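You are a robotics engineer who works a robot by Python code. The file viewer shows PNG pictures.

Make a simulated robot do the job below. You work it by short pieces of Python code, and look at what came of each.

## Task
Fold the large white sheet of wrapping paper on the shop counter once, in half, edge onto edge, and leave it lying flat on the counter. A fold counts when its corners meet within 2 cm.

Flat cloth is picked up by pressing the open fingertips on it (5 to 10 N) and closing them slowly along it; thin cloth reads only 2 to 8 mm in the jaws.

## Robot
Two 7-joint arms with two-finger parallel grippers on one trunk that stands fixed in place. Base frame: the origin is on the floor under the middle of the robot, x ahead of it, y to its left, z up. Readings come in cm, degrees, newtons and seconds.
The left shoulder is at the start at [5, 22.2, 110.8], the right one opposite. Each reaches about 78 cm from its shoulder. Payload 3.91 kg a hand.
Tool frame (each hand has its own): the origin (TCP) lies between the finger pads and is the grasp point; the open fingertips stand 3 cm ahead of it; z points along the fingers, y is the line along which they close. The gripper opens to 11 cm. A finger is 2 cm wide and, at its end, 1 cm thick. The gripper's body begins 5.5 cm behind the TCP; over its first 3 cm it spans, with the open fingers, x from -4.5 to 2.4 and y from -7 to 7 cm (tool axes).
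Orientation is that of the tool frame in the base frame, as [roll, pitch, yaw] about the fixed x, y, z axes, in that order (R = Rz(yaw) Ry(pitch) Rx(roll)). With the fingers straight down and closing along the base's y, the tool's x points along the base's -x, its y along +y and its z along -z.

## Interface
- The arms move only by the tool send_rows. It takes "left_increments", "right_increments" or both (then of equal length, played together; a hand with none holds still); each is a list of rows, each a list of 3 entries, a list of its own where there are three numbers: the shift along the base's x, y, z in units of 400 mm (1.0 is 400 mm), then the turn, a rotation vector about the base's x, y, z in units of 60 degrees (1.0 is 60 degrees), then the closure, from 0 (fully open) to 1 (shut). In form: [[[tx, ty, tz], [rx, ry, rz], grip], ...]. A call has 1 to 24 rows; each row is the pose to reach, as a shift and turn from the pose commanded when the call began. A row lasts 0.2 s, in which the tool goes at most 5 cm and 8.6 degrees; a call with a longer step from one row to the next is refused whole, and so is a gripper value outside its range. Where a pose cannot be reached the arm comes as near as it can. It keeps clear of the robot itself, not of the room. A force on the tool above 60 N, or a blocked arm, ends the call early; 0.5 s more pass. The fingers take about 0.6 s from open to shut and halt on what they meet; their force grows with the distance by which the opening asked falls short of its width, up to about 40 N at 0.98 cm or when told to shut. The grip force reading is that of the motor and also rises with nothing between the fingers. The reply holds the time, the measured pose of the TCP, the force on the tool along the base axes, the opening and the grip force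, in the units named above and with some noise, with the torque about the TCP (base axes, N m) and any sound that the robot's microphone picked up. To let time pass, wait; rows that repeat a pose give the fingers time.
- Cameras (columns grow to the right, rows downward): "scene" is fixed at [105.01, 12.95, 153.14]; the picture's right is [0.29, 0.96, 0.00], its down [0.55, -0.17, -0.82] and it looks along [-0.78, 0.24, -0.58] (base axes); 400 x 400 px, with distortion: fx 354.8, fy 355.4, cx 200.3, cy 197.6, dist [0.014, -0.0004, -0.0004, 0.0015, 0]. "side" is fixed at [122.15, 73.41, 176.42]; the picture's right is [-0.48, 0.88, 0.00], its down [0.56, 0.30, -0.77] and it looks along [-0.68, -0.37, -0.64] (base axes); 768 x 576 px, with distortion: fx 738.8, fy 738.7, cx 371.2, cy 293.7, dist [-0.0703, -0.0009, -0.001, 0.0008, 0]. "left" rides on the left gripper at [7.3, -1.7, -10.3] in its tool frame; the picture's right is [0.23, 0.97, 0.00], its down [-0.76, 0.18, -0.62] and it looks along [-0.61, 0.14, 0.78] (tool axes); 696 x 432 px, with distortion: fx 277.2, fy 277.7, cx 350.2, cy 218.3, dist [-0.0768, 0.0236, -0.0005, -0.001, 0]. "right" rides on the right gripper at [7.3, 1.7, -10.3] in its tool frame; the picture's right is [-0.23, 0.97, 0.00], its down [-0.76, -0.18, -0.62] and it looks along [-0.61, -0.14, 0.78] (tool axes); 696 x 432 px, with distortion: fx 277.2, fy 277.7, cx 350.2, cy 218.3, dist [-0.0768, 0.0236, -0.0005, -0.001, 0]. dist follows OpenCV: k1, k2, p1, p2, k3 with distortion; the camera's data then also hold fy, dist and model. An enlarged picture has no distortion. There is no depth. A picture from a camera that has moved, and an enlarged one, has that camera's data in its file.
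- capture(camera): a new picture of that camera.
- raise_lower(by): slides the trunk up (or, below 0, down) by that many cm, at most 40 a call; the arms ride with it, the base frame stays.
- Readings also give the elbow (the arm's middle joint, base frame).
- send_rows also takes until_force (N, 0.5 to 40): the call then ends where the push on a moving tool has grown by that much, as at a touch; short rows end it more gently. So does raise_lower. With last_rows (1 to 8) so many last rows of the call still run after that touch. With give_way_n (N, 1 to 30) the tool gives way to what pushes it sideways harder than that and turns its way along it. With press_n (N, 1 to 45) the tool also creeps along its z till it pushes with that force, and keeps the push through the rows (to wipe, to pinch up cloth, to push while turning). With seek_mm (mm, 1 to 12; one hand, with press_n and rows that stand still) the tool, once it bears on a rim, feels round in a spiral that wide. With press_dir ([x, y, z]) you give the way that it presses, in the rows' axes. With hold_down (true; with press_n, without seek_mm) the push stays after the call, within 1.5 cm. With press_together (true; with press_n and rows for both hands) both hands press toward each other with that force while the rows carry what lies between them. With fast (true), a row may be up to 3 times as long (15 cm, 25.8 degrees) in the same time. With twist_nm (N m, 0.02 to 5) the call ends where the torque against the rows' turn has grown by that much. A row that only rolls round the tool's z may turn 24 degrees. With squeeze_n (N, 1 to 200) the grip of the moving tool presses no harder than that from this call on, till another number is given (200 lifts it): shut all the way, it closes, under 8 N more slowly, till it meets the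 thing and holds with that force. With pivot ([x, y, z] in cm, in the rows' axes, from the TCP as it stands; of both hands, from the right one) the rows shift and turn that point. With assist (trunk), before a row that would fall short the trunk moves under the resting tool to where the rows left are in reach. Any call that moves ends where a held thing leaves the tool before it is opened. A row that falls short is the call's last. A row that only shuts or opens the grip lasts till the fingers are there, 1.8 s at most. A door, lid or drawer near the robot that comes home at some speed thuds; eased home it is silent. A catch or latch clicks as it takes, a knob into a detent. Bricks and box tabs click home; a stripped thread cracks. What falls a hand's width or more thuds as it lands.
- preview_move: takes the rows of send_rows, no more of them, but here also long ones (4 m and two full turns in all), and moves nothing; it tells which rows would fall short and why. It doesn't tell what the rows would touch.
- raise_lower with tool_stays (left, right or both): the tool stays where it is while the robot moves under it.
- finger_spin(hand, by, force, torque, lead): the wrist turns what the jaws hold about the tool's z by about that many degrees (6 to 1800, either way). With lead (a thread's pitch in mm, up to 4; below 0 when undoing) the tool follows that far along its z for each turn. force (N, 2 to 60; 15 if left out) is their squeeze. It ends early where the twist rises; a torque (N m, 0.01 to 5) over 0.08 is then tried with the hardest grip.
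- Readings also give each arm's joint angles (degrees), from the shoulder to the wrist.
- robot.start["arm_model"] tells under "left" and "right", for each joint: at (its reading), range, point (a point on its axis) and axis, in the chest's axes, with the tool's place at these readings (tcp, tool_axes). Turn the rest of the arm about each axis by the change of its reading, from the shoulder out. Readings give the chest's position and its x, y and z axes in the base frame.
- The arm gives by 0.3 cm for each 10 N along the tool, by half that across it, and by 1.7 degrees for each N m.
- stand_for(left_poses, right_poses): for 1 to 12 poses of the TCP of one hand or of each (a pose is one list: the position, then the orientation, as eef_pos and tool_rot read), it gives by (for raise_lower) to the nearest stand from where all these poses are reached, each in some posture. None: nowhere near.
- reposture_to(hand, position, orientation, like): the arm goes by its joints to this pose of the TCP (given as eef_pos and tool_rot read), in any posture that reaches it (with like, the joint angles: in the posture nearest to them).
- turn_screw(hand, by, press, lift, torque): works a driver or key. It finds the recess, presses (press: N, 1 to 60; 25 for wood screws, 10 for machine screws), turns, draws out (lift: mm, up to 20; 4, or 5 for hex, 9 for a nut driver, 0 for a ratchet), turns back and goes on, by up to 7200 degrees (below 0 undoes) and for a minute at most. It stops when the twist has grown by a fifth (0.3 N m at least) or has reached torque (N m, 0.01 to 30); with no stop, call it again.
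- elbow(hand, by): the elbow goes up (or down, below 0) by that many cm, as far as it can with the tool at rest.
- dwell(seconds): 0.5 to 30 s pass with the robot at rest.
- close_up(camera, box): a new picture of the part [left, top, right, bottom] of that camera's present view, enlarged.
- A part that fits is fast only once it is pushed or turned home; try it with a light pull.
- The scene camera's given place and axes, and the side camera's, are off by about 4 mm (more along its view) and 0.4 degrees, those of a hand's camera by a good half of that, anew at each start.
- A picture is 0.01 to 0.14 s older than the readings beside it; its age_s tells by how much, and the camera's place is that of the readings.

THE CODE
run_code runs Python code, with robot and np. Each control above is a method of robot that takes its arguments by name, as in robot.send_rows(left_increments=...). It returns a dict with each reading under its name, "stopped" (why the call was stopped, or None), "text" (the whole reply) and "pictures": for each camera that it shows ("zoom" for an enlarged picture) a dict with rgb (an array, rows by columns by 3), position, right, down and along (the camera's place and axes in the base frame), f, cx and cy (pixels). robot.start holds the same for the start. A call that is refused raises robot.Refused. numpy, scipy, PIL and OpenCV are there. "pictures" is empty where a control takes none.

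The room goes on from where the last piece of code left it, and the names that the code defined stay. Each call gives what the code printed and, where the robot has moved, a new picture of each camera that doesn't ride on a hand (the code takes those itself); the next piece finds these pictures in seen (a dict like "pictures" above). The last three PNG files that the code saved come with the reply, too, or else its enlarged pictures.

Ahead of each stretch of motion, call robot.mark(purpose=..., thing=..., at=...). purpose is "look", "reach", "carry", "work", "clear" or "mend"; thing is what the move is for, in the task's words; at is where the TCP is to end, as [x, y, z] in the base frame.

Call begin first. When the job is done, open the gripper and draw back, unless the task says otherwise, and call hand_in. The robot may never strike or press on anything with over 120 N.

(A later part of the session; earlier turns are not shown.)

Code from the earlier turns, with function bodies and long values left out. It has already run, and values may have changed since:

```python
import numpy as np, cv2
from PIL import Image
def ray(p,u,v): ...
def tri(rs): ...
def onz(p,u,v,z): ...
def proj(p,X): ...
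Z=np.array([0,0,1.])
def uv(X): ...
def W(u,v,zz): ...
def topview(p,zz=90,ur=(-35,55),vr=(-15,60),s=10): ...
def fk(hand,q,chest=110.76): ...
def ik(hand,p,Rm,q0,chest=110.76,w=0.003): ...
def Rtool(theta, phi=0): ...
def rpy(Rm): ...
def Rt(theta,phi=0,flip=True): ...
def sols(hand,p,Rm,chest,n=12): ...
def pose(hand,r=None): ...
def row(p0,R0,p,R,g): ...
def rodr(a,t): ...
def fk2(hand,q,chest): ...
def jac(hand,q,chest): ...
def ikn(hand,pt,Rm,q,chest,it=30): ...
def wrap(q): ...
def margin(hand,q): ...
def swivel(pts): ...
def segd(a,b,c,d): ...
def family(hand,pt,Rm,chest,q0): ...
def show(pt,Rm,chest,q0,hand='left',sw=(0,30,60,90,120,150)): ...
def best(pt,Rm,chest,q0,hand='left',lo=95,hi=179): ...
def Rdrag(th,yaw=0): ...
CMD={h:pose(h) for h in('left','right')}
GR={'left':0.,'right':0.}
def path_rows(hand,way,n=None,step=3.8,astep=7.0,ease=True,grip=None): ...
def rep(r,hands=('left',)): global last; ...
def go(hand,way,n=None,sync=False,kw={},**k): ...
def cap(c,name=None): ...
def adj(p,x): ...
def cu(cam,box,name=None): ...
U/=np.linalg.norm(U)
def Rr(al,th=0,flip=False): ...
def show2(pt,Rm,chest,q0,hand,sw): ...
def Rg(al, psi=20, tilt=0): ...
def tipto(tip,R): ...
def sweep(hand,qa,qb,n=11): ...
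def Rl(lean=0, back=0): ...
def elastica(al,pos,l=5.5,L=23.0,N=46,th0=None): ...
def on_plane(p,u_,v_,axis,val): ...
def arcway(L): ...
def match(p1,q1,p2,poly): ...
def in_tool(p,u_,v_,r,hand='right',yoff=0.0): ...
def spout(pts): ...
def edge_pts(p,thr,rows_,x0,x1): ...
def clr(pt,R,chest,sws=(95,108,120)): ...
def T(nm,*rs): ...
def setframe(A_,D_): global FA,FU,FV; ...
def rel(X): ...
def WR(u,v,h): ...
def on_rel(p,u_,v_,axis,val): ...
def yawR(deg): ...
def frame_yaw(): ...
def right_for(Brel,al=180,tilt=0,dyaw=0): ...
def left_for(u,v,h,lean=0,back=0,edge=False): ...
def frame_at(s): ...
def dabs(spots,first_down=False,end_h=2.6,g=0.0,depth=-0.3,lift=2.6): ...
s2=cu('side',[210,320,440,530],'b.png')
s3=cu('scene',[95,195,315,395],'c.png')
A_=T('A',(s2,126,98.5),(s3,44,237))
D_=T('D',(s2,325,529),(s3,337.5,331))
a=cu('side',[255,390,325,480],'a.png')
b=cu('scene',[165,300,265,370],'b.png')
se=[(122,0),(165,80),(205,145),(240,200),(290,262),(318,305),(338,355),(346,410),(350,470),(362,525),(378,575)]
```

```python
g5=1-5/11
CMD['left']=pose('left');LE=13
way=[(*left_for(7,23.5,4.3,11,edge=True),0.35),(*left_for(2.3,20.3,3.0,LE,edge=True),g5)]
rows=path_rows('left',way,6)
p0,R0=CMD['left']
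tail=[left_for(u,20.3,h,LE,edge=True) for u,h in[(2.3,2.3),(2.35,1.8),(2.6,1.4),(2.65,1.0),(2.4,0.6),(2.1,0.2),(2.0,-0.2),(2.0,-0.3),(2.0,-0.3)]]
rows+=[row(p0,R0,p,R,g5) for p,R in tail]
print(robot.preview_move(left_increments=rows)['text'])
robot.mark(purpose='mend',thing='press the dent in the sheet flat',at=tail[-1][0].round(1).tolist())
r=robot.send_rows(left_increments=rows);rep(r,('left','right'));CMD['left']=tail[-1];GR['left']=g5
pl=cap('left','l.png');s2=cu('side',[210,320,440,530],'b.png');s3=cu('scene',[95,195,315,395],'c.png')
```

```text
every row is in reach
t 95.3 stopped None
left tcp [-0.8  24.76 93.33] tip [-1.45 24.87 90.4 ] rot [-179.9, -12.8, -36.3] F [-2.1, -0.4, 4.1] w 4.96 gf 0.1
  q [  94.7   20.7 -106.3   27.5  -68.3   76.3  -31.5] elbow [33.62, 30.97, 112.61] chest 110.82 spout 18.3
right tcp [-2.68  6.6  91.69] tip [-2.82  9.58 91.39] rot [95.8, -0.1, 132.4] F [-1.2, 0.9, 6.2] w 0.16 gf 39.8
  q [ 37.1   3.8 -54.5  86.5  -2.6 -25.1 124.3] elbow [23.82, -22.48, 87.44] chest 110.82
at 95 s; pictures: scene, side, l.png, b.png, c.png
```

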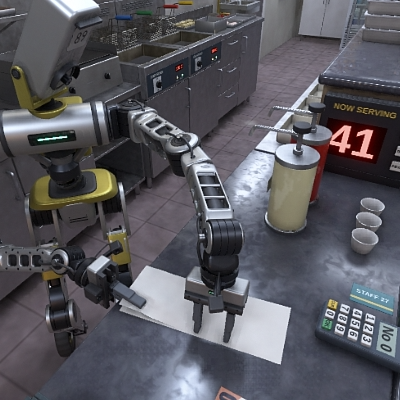

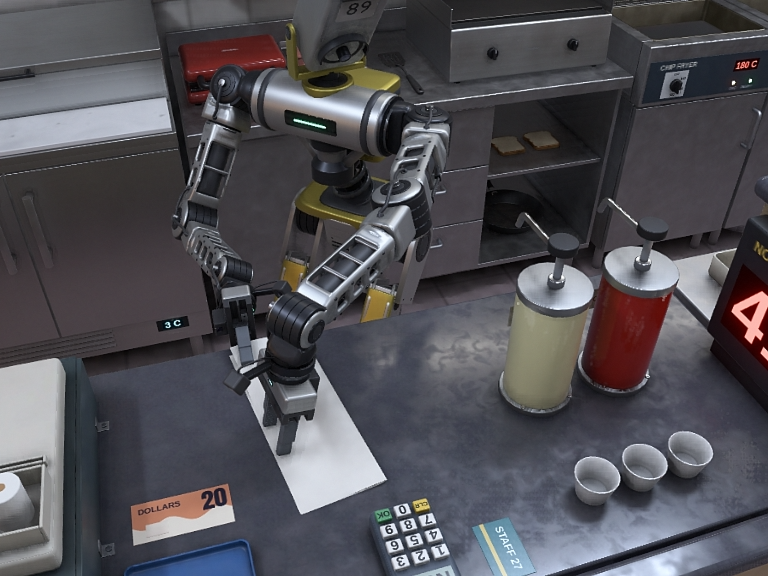

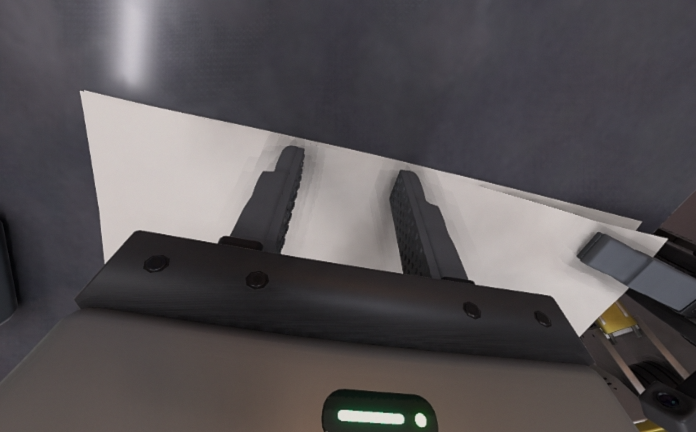

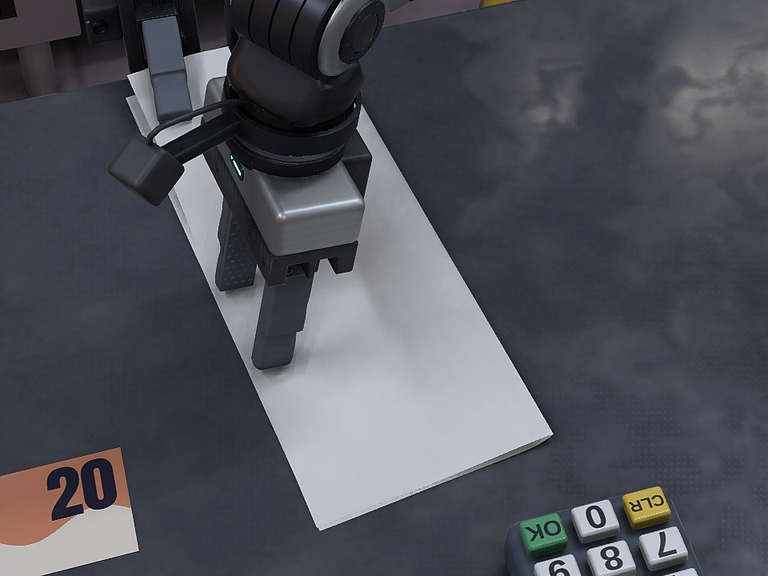

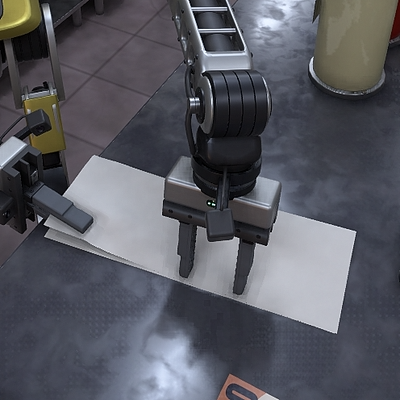

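```python
pR_,RR_=pose('right');zt=RR_[:,2].copy();zt[2]=0;zt/=np.linalg.norm(zt)
go_=1-1.3/11
seq=[(0,0.8,0,1.0),(0,1.35,0,go_),(0,1.5,0,go_),(0,1.5,0,go_),(0.2,1.5,0,go_),(1.5,1.5,0,go_),(3.8,1.5,0,go_),(6.5,1.6,0,go_),(9.3,2.2,0.7,0.75),(12,3.6,2.2,0.45),(14,5.4,4.0,0.15),(15,6.8,5.3,0.0),(15.3,7.2,5.7,0.0)]
rows=[row(pR_,RR_,pR_-b_*zt+h*Z-s*U,RR_,g) for b_,h,s,g in seq]
print(robot.preview_move(right_increments=rows)['text'])
robot.mark(purpose='clear',thing='corner of the sheet of wrapping paper',at=(pR_+40*np.array(rows[-1][0])).round(1).tolist())
r=robot.send_rows(right_increments=rows);rep(r,('right','left'));CMD['right']=pose('right',r);GR['right']=0.0
pl=cap('left','l.png');s2=cu('side',[210,320,440,530],'b.png');s3=cu('scene',[95,195,315,395],'c.png')
```

```text
every row is in reach
t 98.3 stopped None
right tcp [-7.76 -8.66 98.57] tip [-7.92 -5.68 98.23] rot [96.5, 0.0, 132.0] F [0.3, 0.3, -0.3] w 11.0 gf 0.2
  q [ 33.6  33.9 -49.  124.2  12.4 -37.6 126. ] elbow [20.19, -37.47, 90.41] chest 110.97 
left tcp [-0.82 24.77 93.32] tip [-1.47 24.88 90.39] rot [-179.8, -12.8, -36.4] F [-0.8, 0.9, 5.6] w 4.96 gf 0.1
  q [  94.7   20.9 -106.3   28.1  -68.4   76.   -31.1] elbow [33.37, 31.16, 112.78] chest 110.97 spout 18.2
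at 98 s; pictures: scene, side, l.png, b.png, c.png
```

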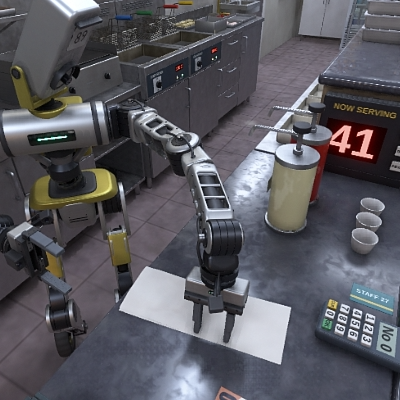

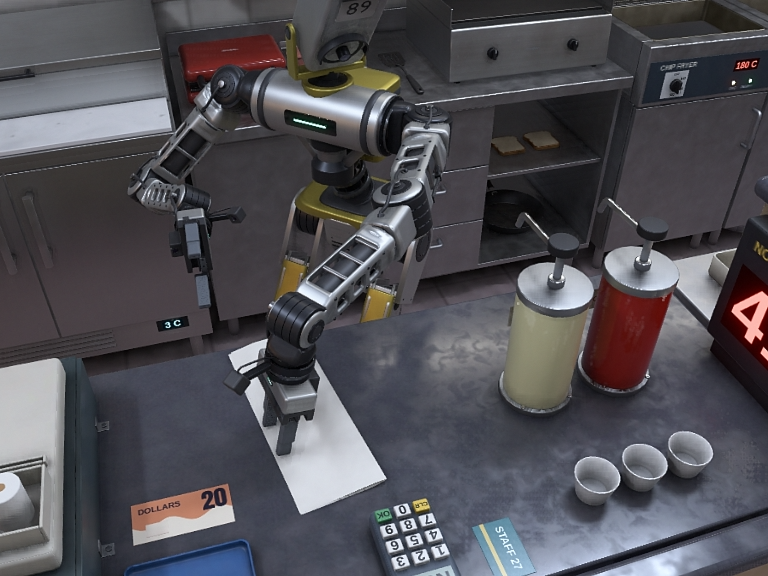

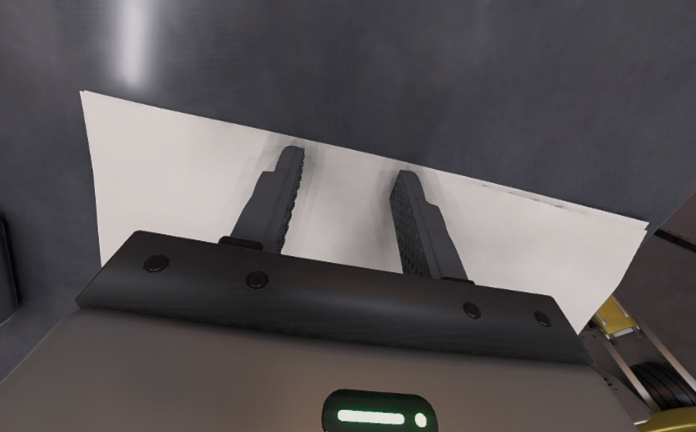

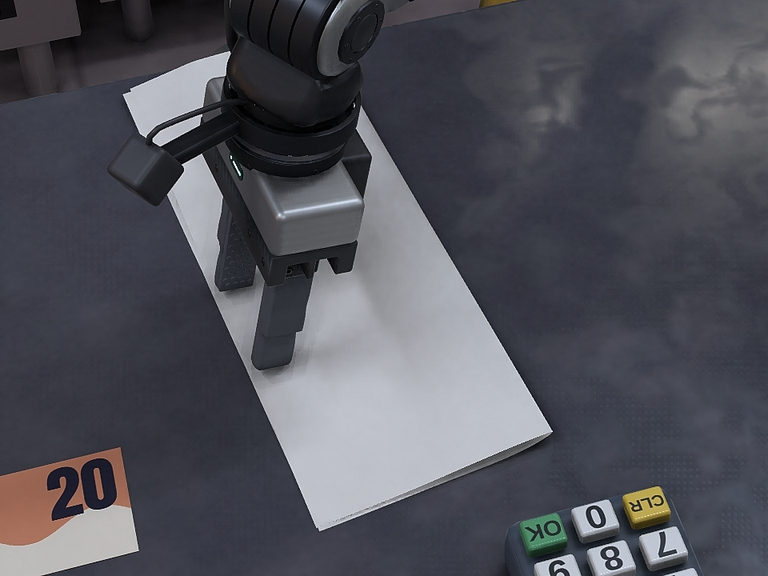

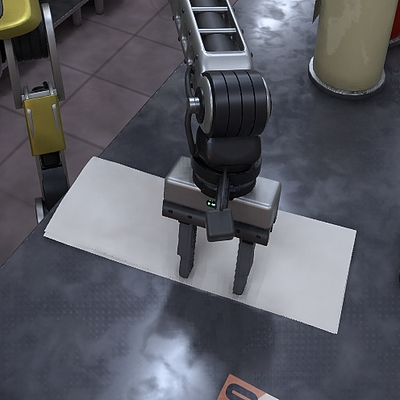

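```python
way=[(*left_for(2.3,19.8,2.5,13,edge=True),g5),(*left_for(6,14,6.5,7),g5),(*left_for(10.5,7,6.5,0),g5)]
print(robot.preview_move(left_increments=path_rows('left',way,8))['text'])
robot.mark(purpose='reach',thing='near end of the folded sheet',at=way[-1][0].round(1).tolist())
r=go('left',way,8,sync=True)
pl=cap('left');pr=cap('right','r.png');s2=cu('side',[210,320,440,530],'b.png');s3=cu('scene',[100,225,310,385],'c.png')
```

```text
every row is in reach
t 100.4 stopped None
left tcp [ 6.   10.19 99.75] tip [ 6.01 10.19 96.75] rot [-179.9, 0.2, -36.2] F [0.7, -0.4, -0.9] w 4.96 gf 0.1
  q [ 112.8   39.2 -109.8   84.2  -72.2   87.2    5.3] elbow [27.54, 39.76, 119.9] chest 110.85 spout 11.1
at 100 s; pictures: scene, side, r.png, b.png, c.png
```

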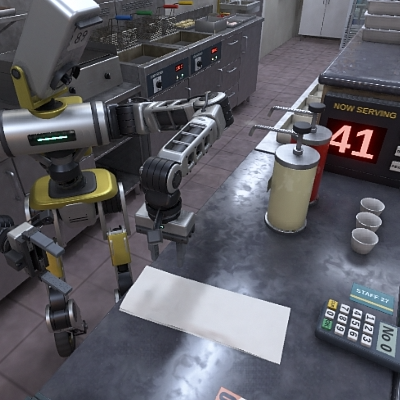

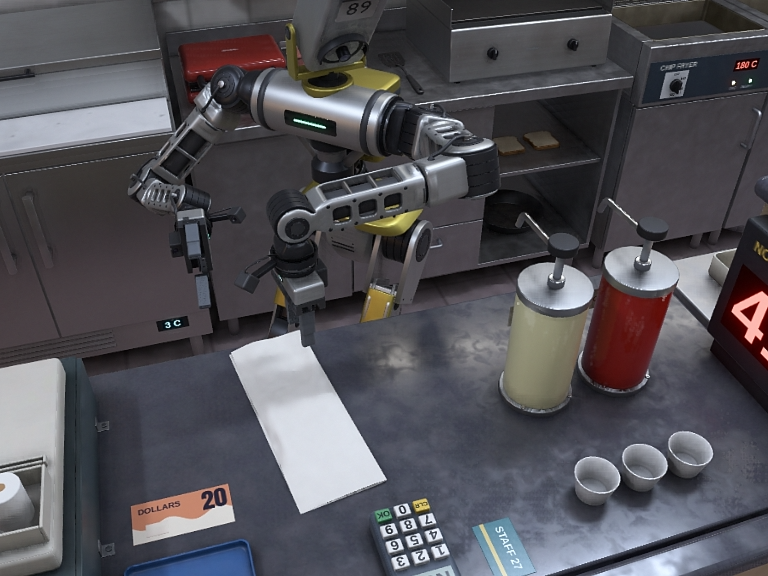

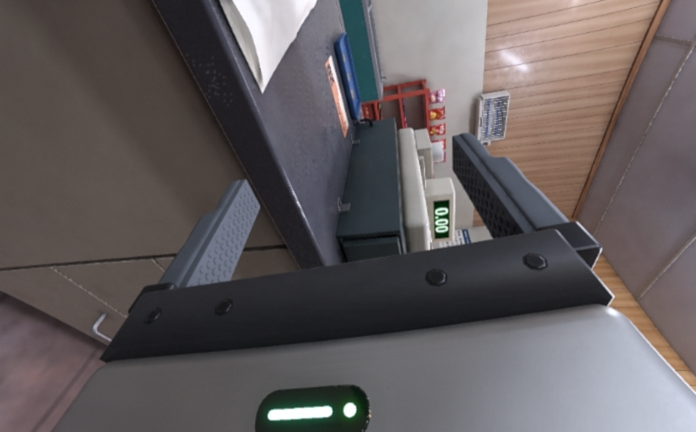

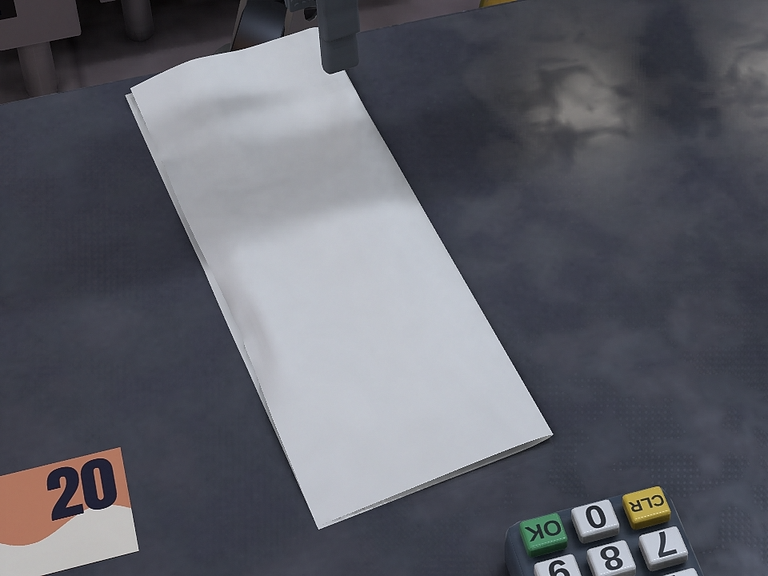

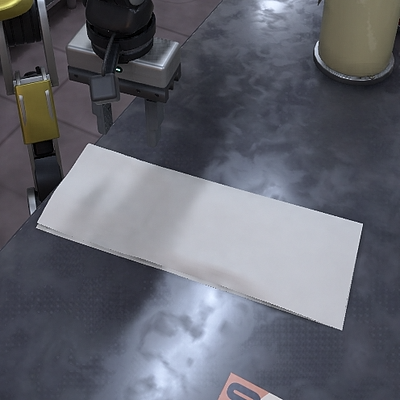

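```python
a=cu('side',[220,320,320,395],'a.png');b=cu('scene',[110,255,180,325],'b.png');c=cu('right',[180,0,340,110],'c.png')
A_=T('A',(s2,125,96),(s3,36.5,228));B_=T('B',(s2,130,88),(s3,36,224.5));D_=T('D',(s2,319,529),(s3,342,330))
F1=T('fold far',(s2,553,435),(s3,363,223.5));F0=T('fold near',(s2,318,27),(s3,88,143))
setframe(A_,D_)
top=[(130,88),(160,74),(193,60),(225,53),(260,44),(290,35),(318,27)]
for q in[(42,212),(50,196),(60,183),(70,170),(80,157)]:
    m_=match(s3,q,s2,top);print(rel(W(*m_[0])).round(1),m_[1])
```

```text
A [-5.5   4.99 90.22] [0.03 0.03]
B [-5.16  4.65 90.37] [0.07 0.07]
D [-0.76 38.44 89.93] [0.02 0.02]
fold far [12.03 36.7  90.3 ] [0.03 0.03]
fold near [ 7.12  3.1  90.99] [0.04 0.04]
[ 1.9 -0.3  0.7] 0.0
[ 4.  -0.4  0.9] 0.0
[ 5.9 -0.3  1.1] 0.0
[ 8.1 -0.2  1. ] 0.0
[10.3  0.2  1.2] 0.0
at 100 s; pictures: a.png, b.png, c.png
```

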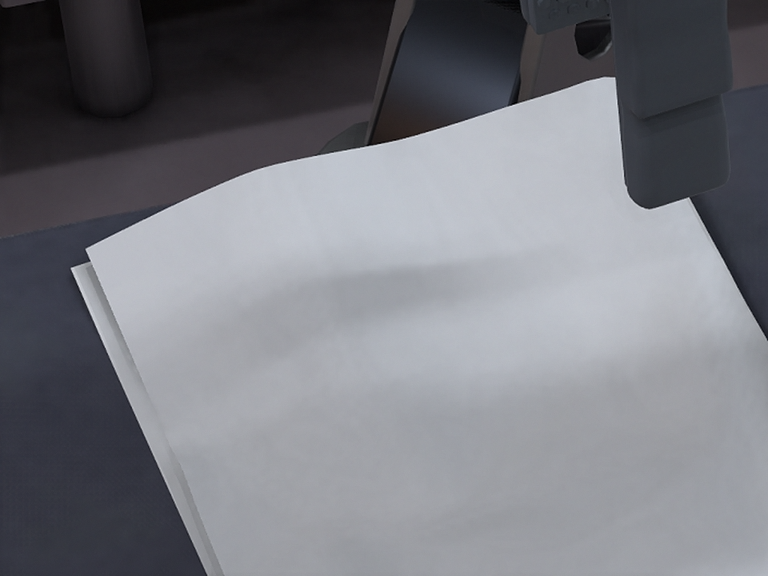

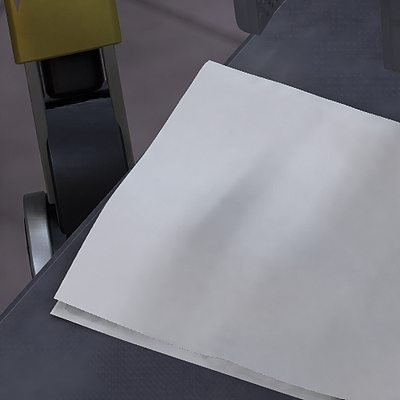

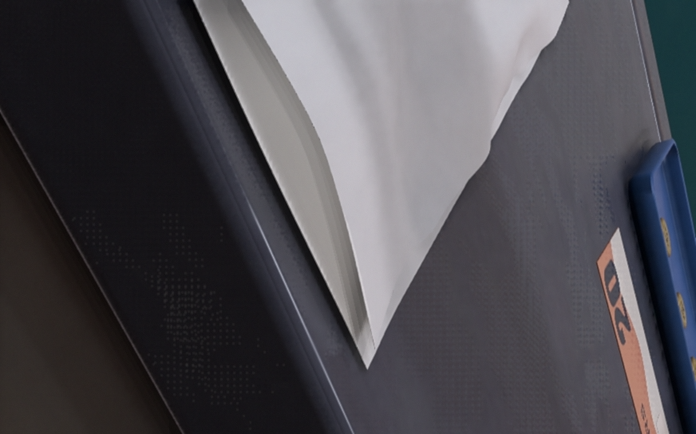

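```python
p0,R0=CMD['left']
seq=[(11.0,5.8,5.6),(11.5,4.6,3.6),(11.6,4.3,1.8),(11.6,4.3,0.7),(11.6,4.3,-0.25),(11.6,4.3,-0.25),(11.6,4.3,-0.2),(11.6,4.7,-0.15),(11.6,5.3,-0.15),(11.6,5.9,-0.15),(11.6,6.3,-0.15),(11.6,6.3,-0.15),(11.6,6.3,1.2),(10.3,6.2,2.6),(7.6,6.1,3.0),(5.4,6.0,2.4),(5.0,6.0,1.0),(5.0,6.0,-0.25),(5.0,6.0,-0.25),(5.0,6.0,-0.25),(5.0,6.0,1.2),(5.2,5.6,3.8),(5.8,4.6,6.5)]
W_=[left_for(*s) for s in seq];rows=[row(p0,R0,p,R,g5) for p,R in W_]
print(robot.preview_move(left_increments=rows)['text'])
robot.mark(purpose='work',thing='press the near end of the folded sheet flat',at=left_for(5.0,6.0,0.2)[0].round(1).tolist())
r=robot.send_rows(left_increments=rows);rep(r);CMD['left']=pose('left',r)
pr=cap('right','r.png');s2=cu('side',[210,325,440,535],'b.png');s3=cu('scene',[100,225,310,385],'c.png')
```

```text
every row is in reach
t 105.5 stopped None
left tcp [ 0.9   8.76 99.4 ] tip [ 0.89  8.76 96.4 ] rot [180.0, -0.1, -36.8] F [-0.7, -0.5, 0.3] w 4.96 gf 0.0
  q [ 110.3   29.3 -109.1   74.9  -70.6   86.3    5.1] elbow [30.51, 35.1, 119.28] chest 110.87 spout 14.8
at 106 s; pictures: scene, side, r.png, b.png, c.png
```

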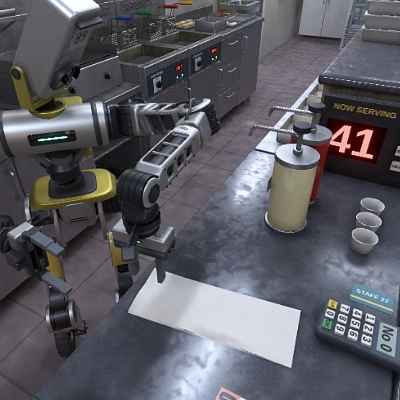

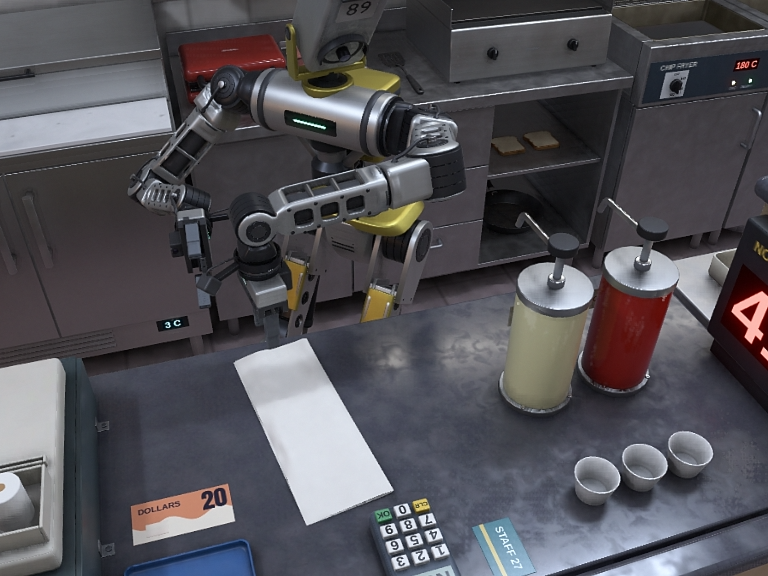

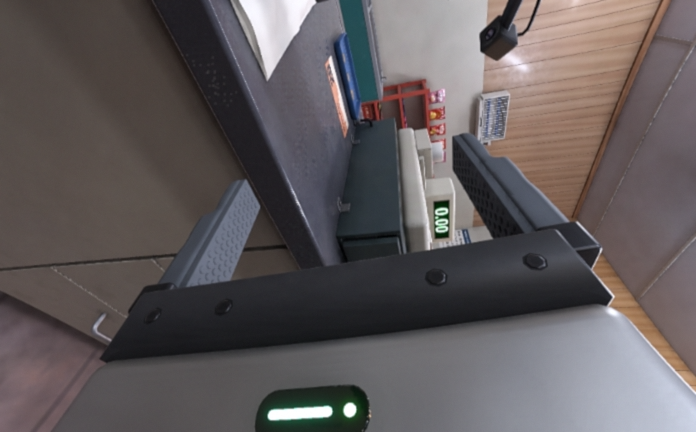

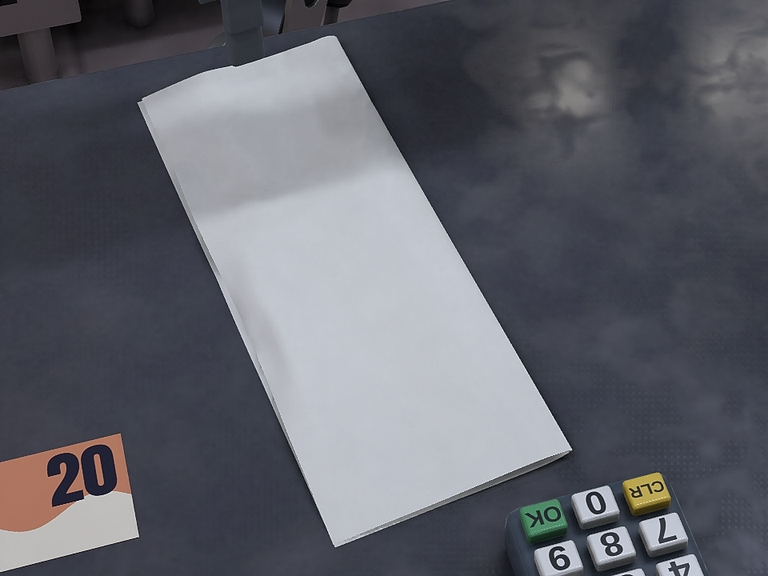

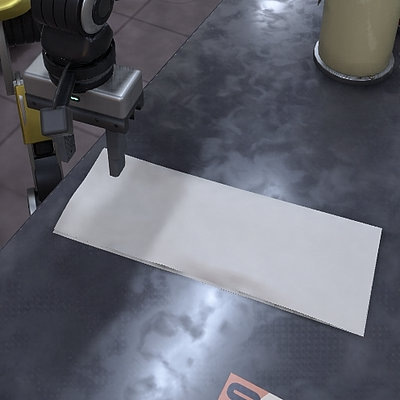

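```python
R=CMD['left'][1];tgt=tipto(W(7,1,108),R)
way=[(tgt,R,0.0)]
print(robot.preview_move(left_increments=path_rows('left',way,6))['text'])
robot.mark(purpose='clear',thing='folded sheet of wrapping paper',at=tgt.round(1).tolist())
r=go('left',way,6,sync=True);rep(r,('right',))
a=cu('side',[222,325,322,400],'a.png');b=cu('side',[290,465,410,545],'b.png');c=cu('scene',[115,255,315,385],'c.png');pr=cap('right')
```

```text
every row is in reach
t 107.1 stopped None
left tcp [  7.08   1.   110.74] tip [  7.09   1.   107.74] rot [-180.0, 0.2, -36.9] F [1.1, 0.2, 0.2] w 10.97 gf 0.1
  q [ 126.1   36.6 -103.8   93.2  -61.    97.2   18. ] elbow [25.44, 38.41, 125.36] chest 110.89 spout 15.3
t 107.1 stopped None
right tcp [-7.68 -8.72 98.55] tip [-7.84 -5.75 98.21] rot [96.5, 0.0, 132.1] F [0.3, -0.1, -0.7] w 11.0 gf 0.0
  q [ 33.5  33.8 -49.  124.3  12.2 -37.6 126. ] elbow [20.16, -37.51, 90.38] chest 110.89
at 107 s; pictures: scene, side, a.png, b.png, c.png
```

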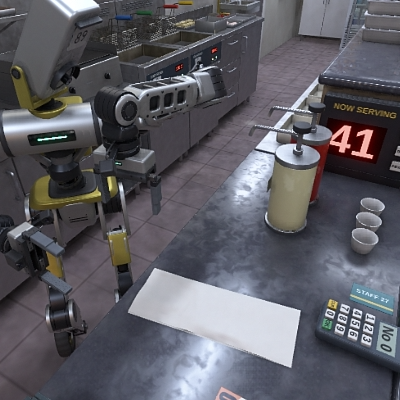

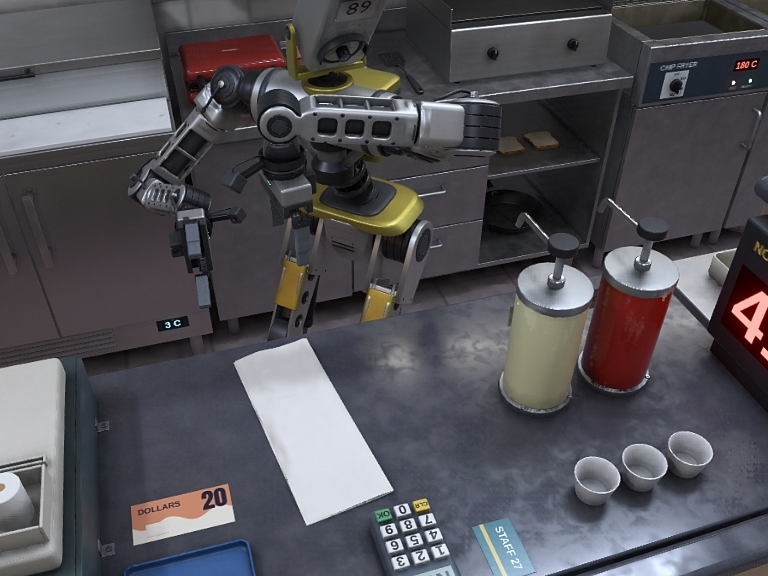

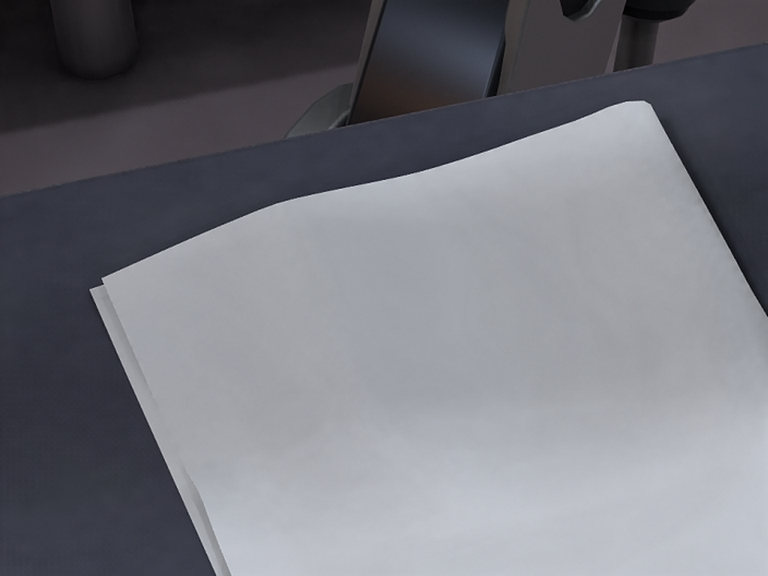

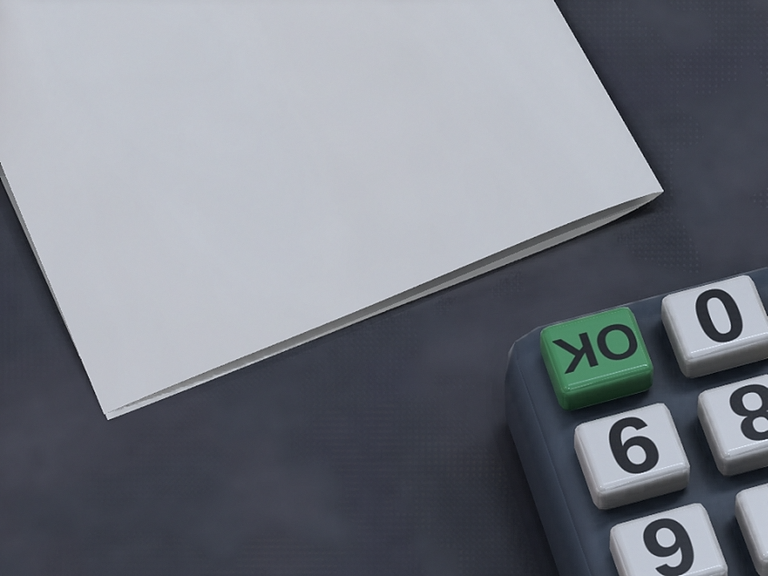

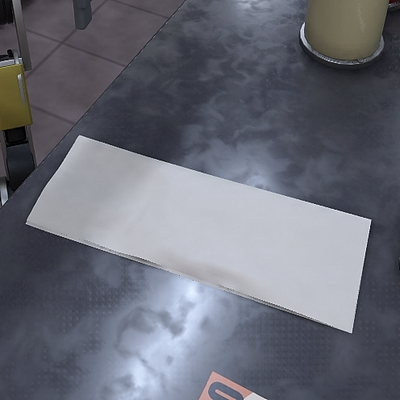

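```python
A_=T('A',(a,89.5,290),(c,26,225));B_=T('B',(a,101,278),(c,26.5,223));D_=T('D',(b,108,419.5),(c,352,333.5));C_=T('C',(b,107,415),(c,351.5,332.5))
F1=T('fold far',(b,663,191),(c,371,220));F0=T('fold near',(a,648,102),(c,78,135.5))
print('gaps',np.linalg.norm(A_-B_).round(2),np.linalg.norm(C_-D_).round(2),'widths',np.linalg.norm(A_-F0).round(1),np.linalg.norm(D_-F1).round(1))
top=[(101,278),(200,236),(280,203),(360,187),(430,170),(530,136),(620,102),(648,102)]
print([match(c,q,a,top)[0][2] for q in[(32,210),(40,195),(50,181),(60,167),(70,150)]])
d=np.abs(seen['side']['rgb'].astype(int)-robot.start['pictures']['side']['rgb'].astype(int)).max(2)
Image.fromarray(np.clip(d*4,0,255).astype(np.uint8)).save('d.png')
```

```text
A [-5.09  6.97 90.12] [0.04 0.04]
B [-4.84  6.83 90.19] [0.11 0.11]
D [-0.42 40.48 89.94] [0. 0.]
C [-0.42 40.42 90.04] [0.01 0.01]
fold far [12.38 38.7  90.29] [0.01 0.01]
fold near [ 7.8   4.79 90.3 ] [0.01 0.01]
gaps 0.29 0.11 widths 13.1 12.9
[np.float64(90.4), np.float64(90.7), np.float64(90.8), np.float64(90.6), np.float64(90.6)]
at 107 s; pictures: d.png
```

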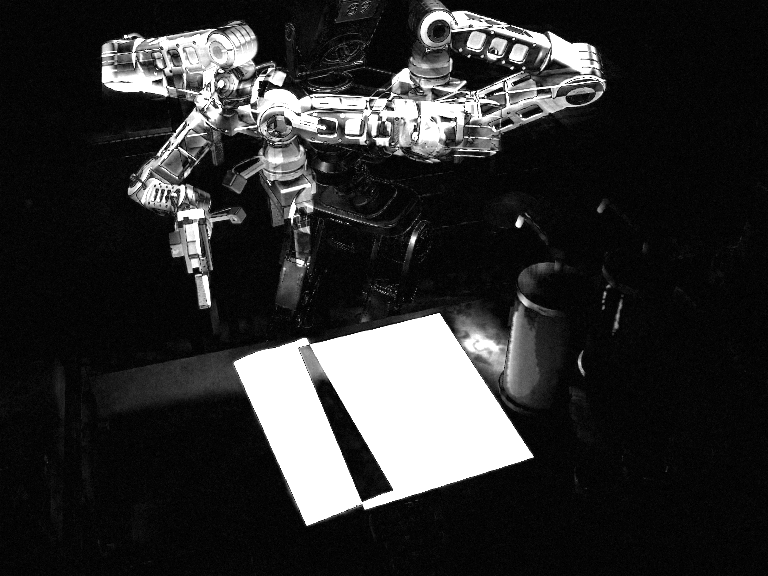

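Request:
hand_in()

```text
Handed in.
```

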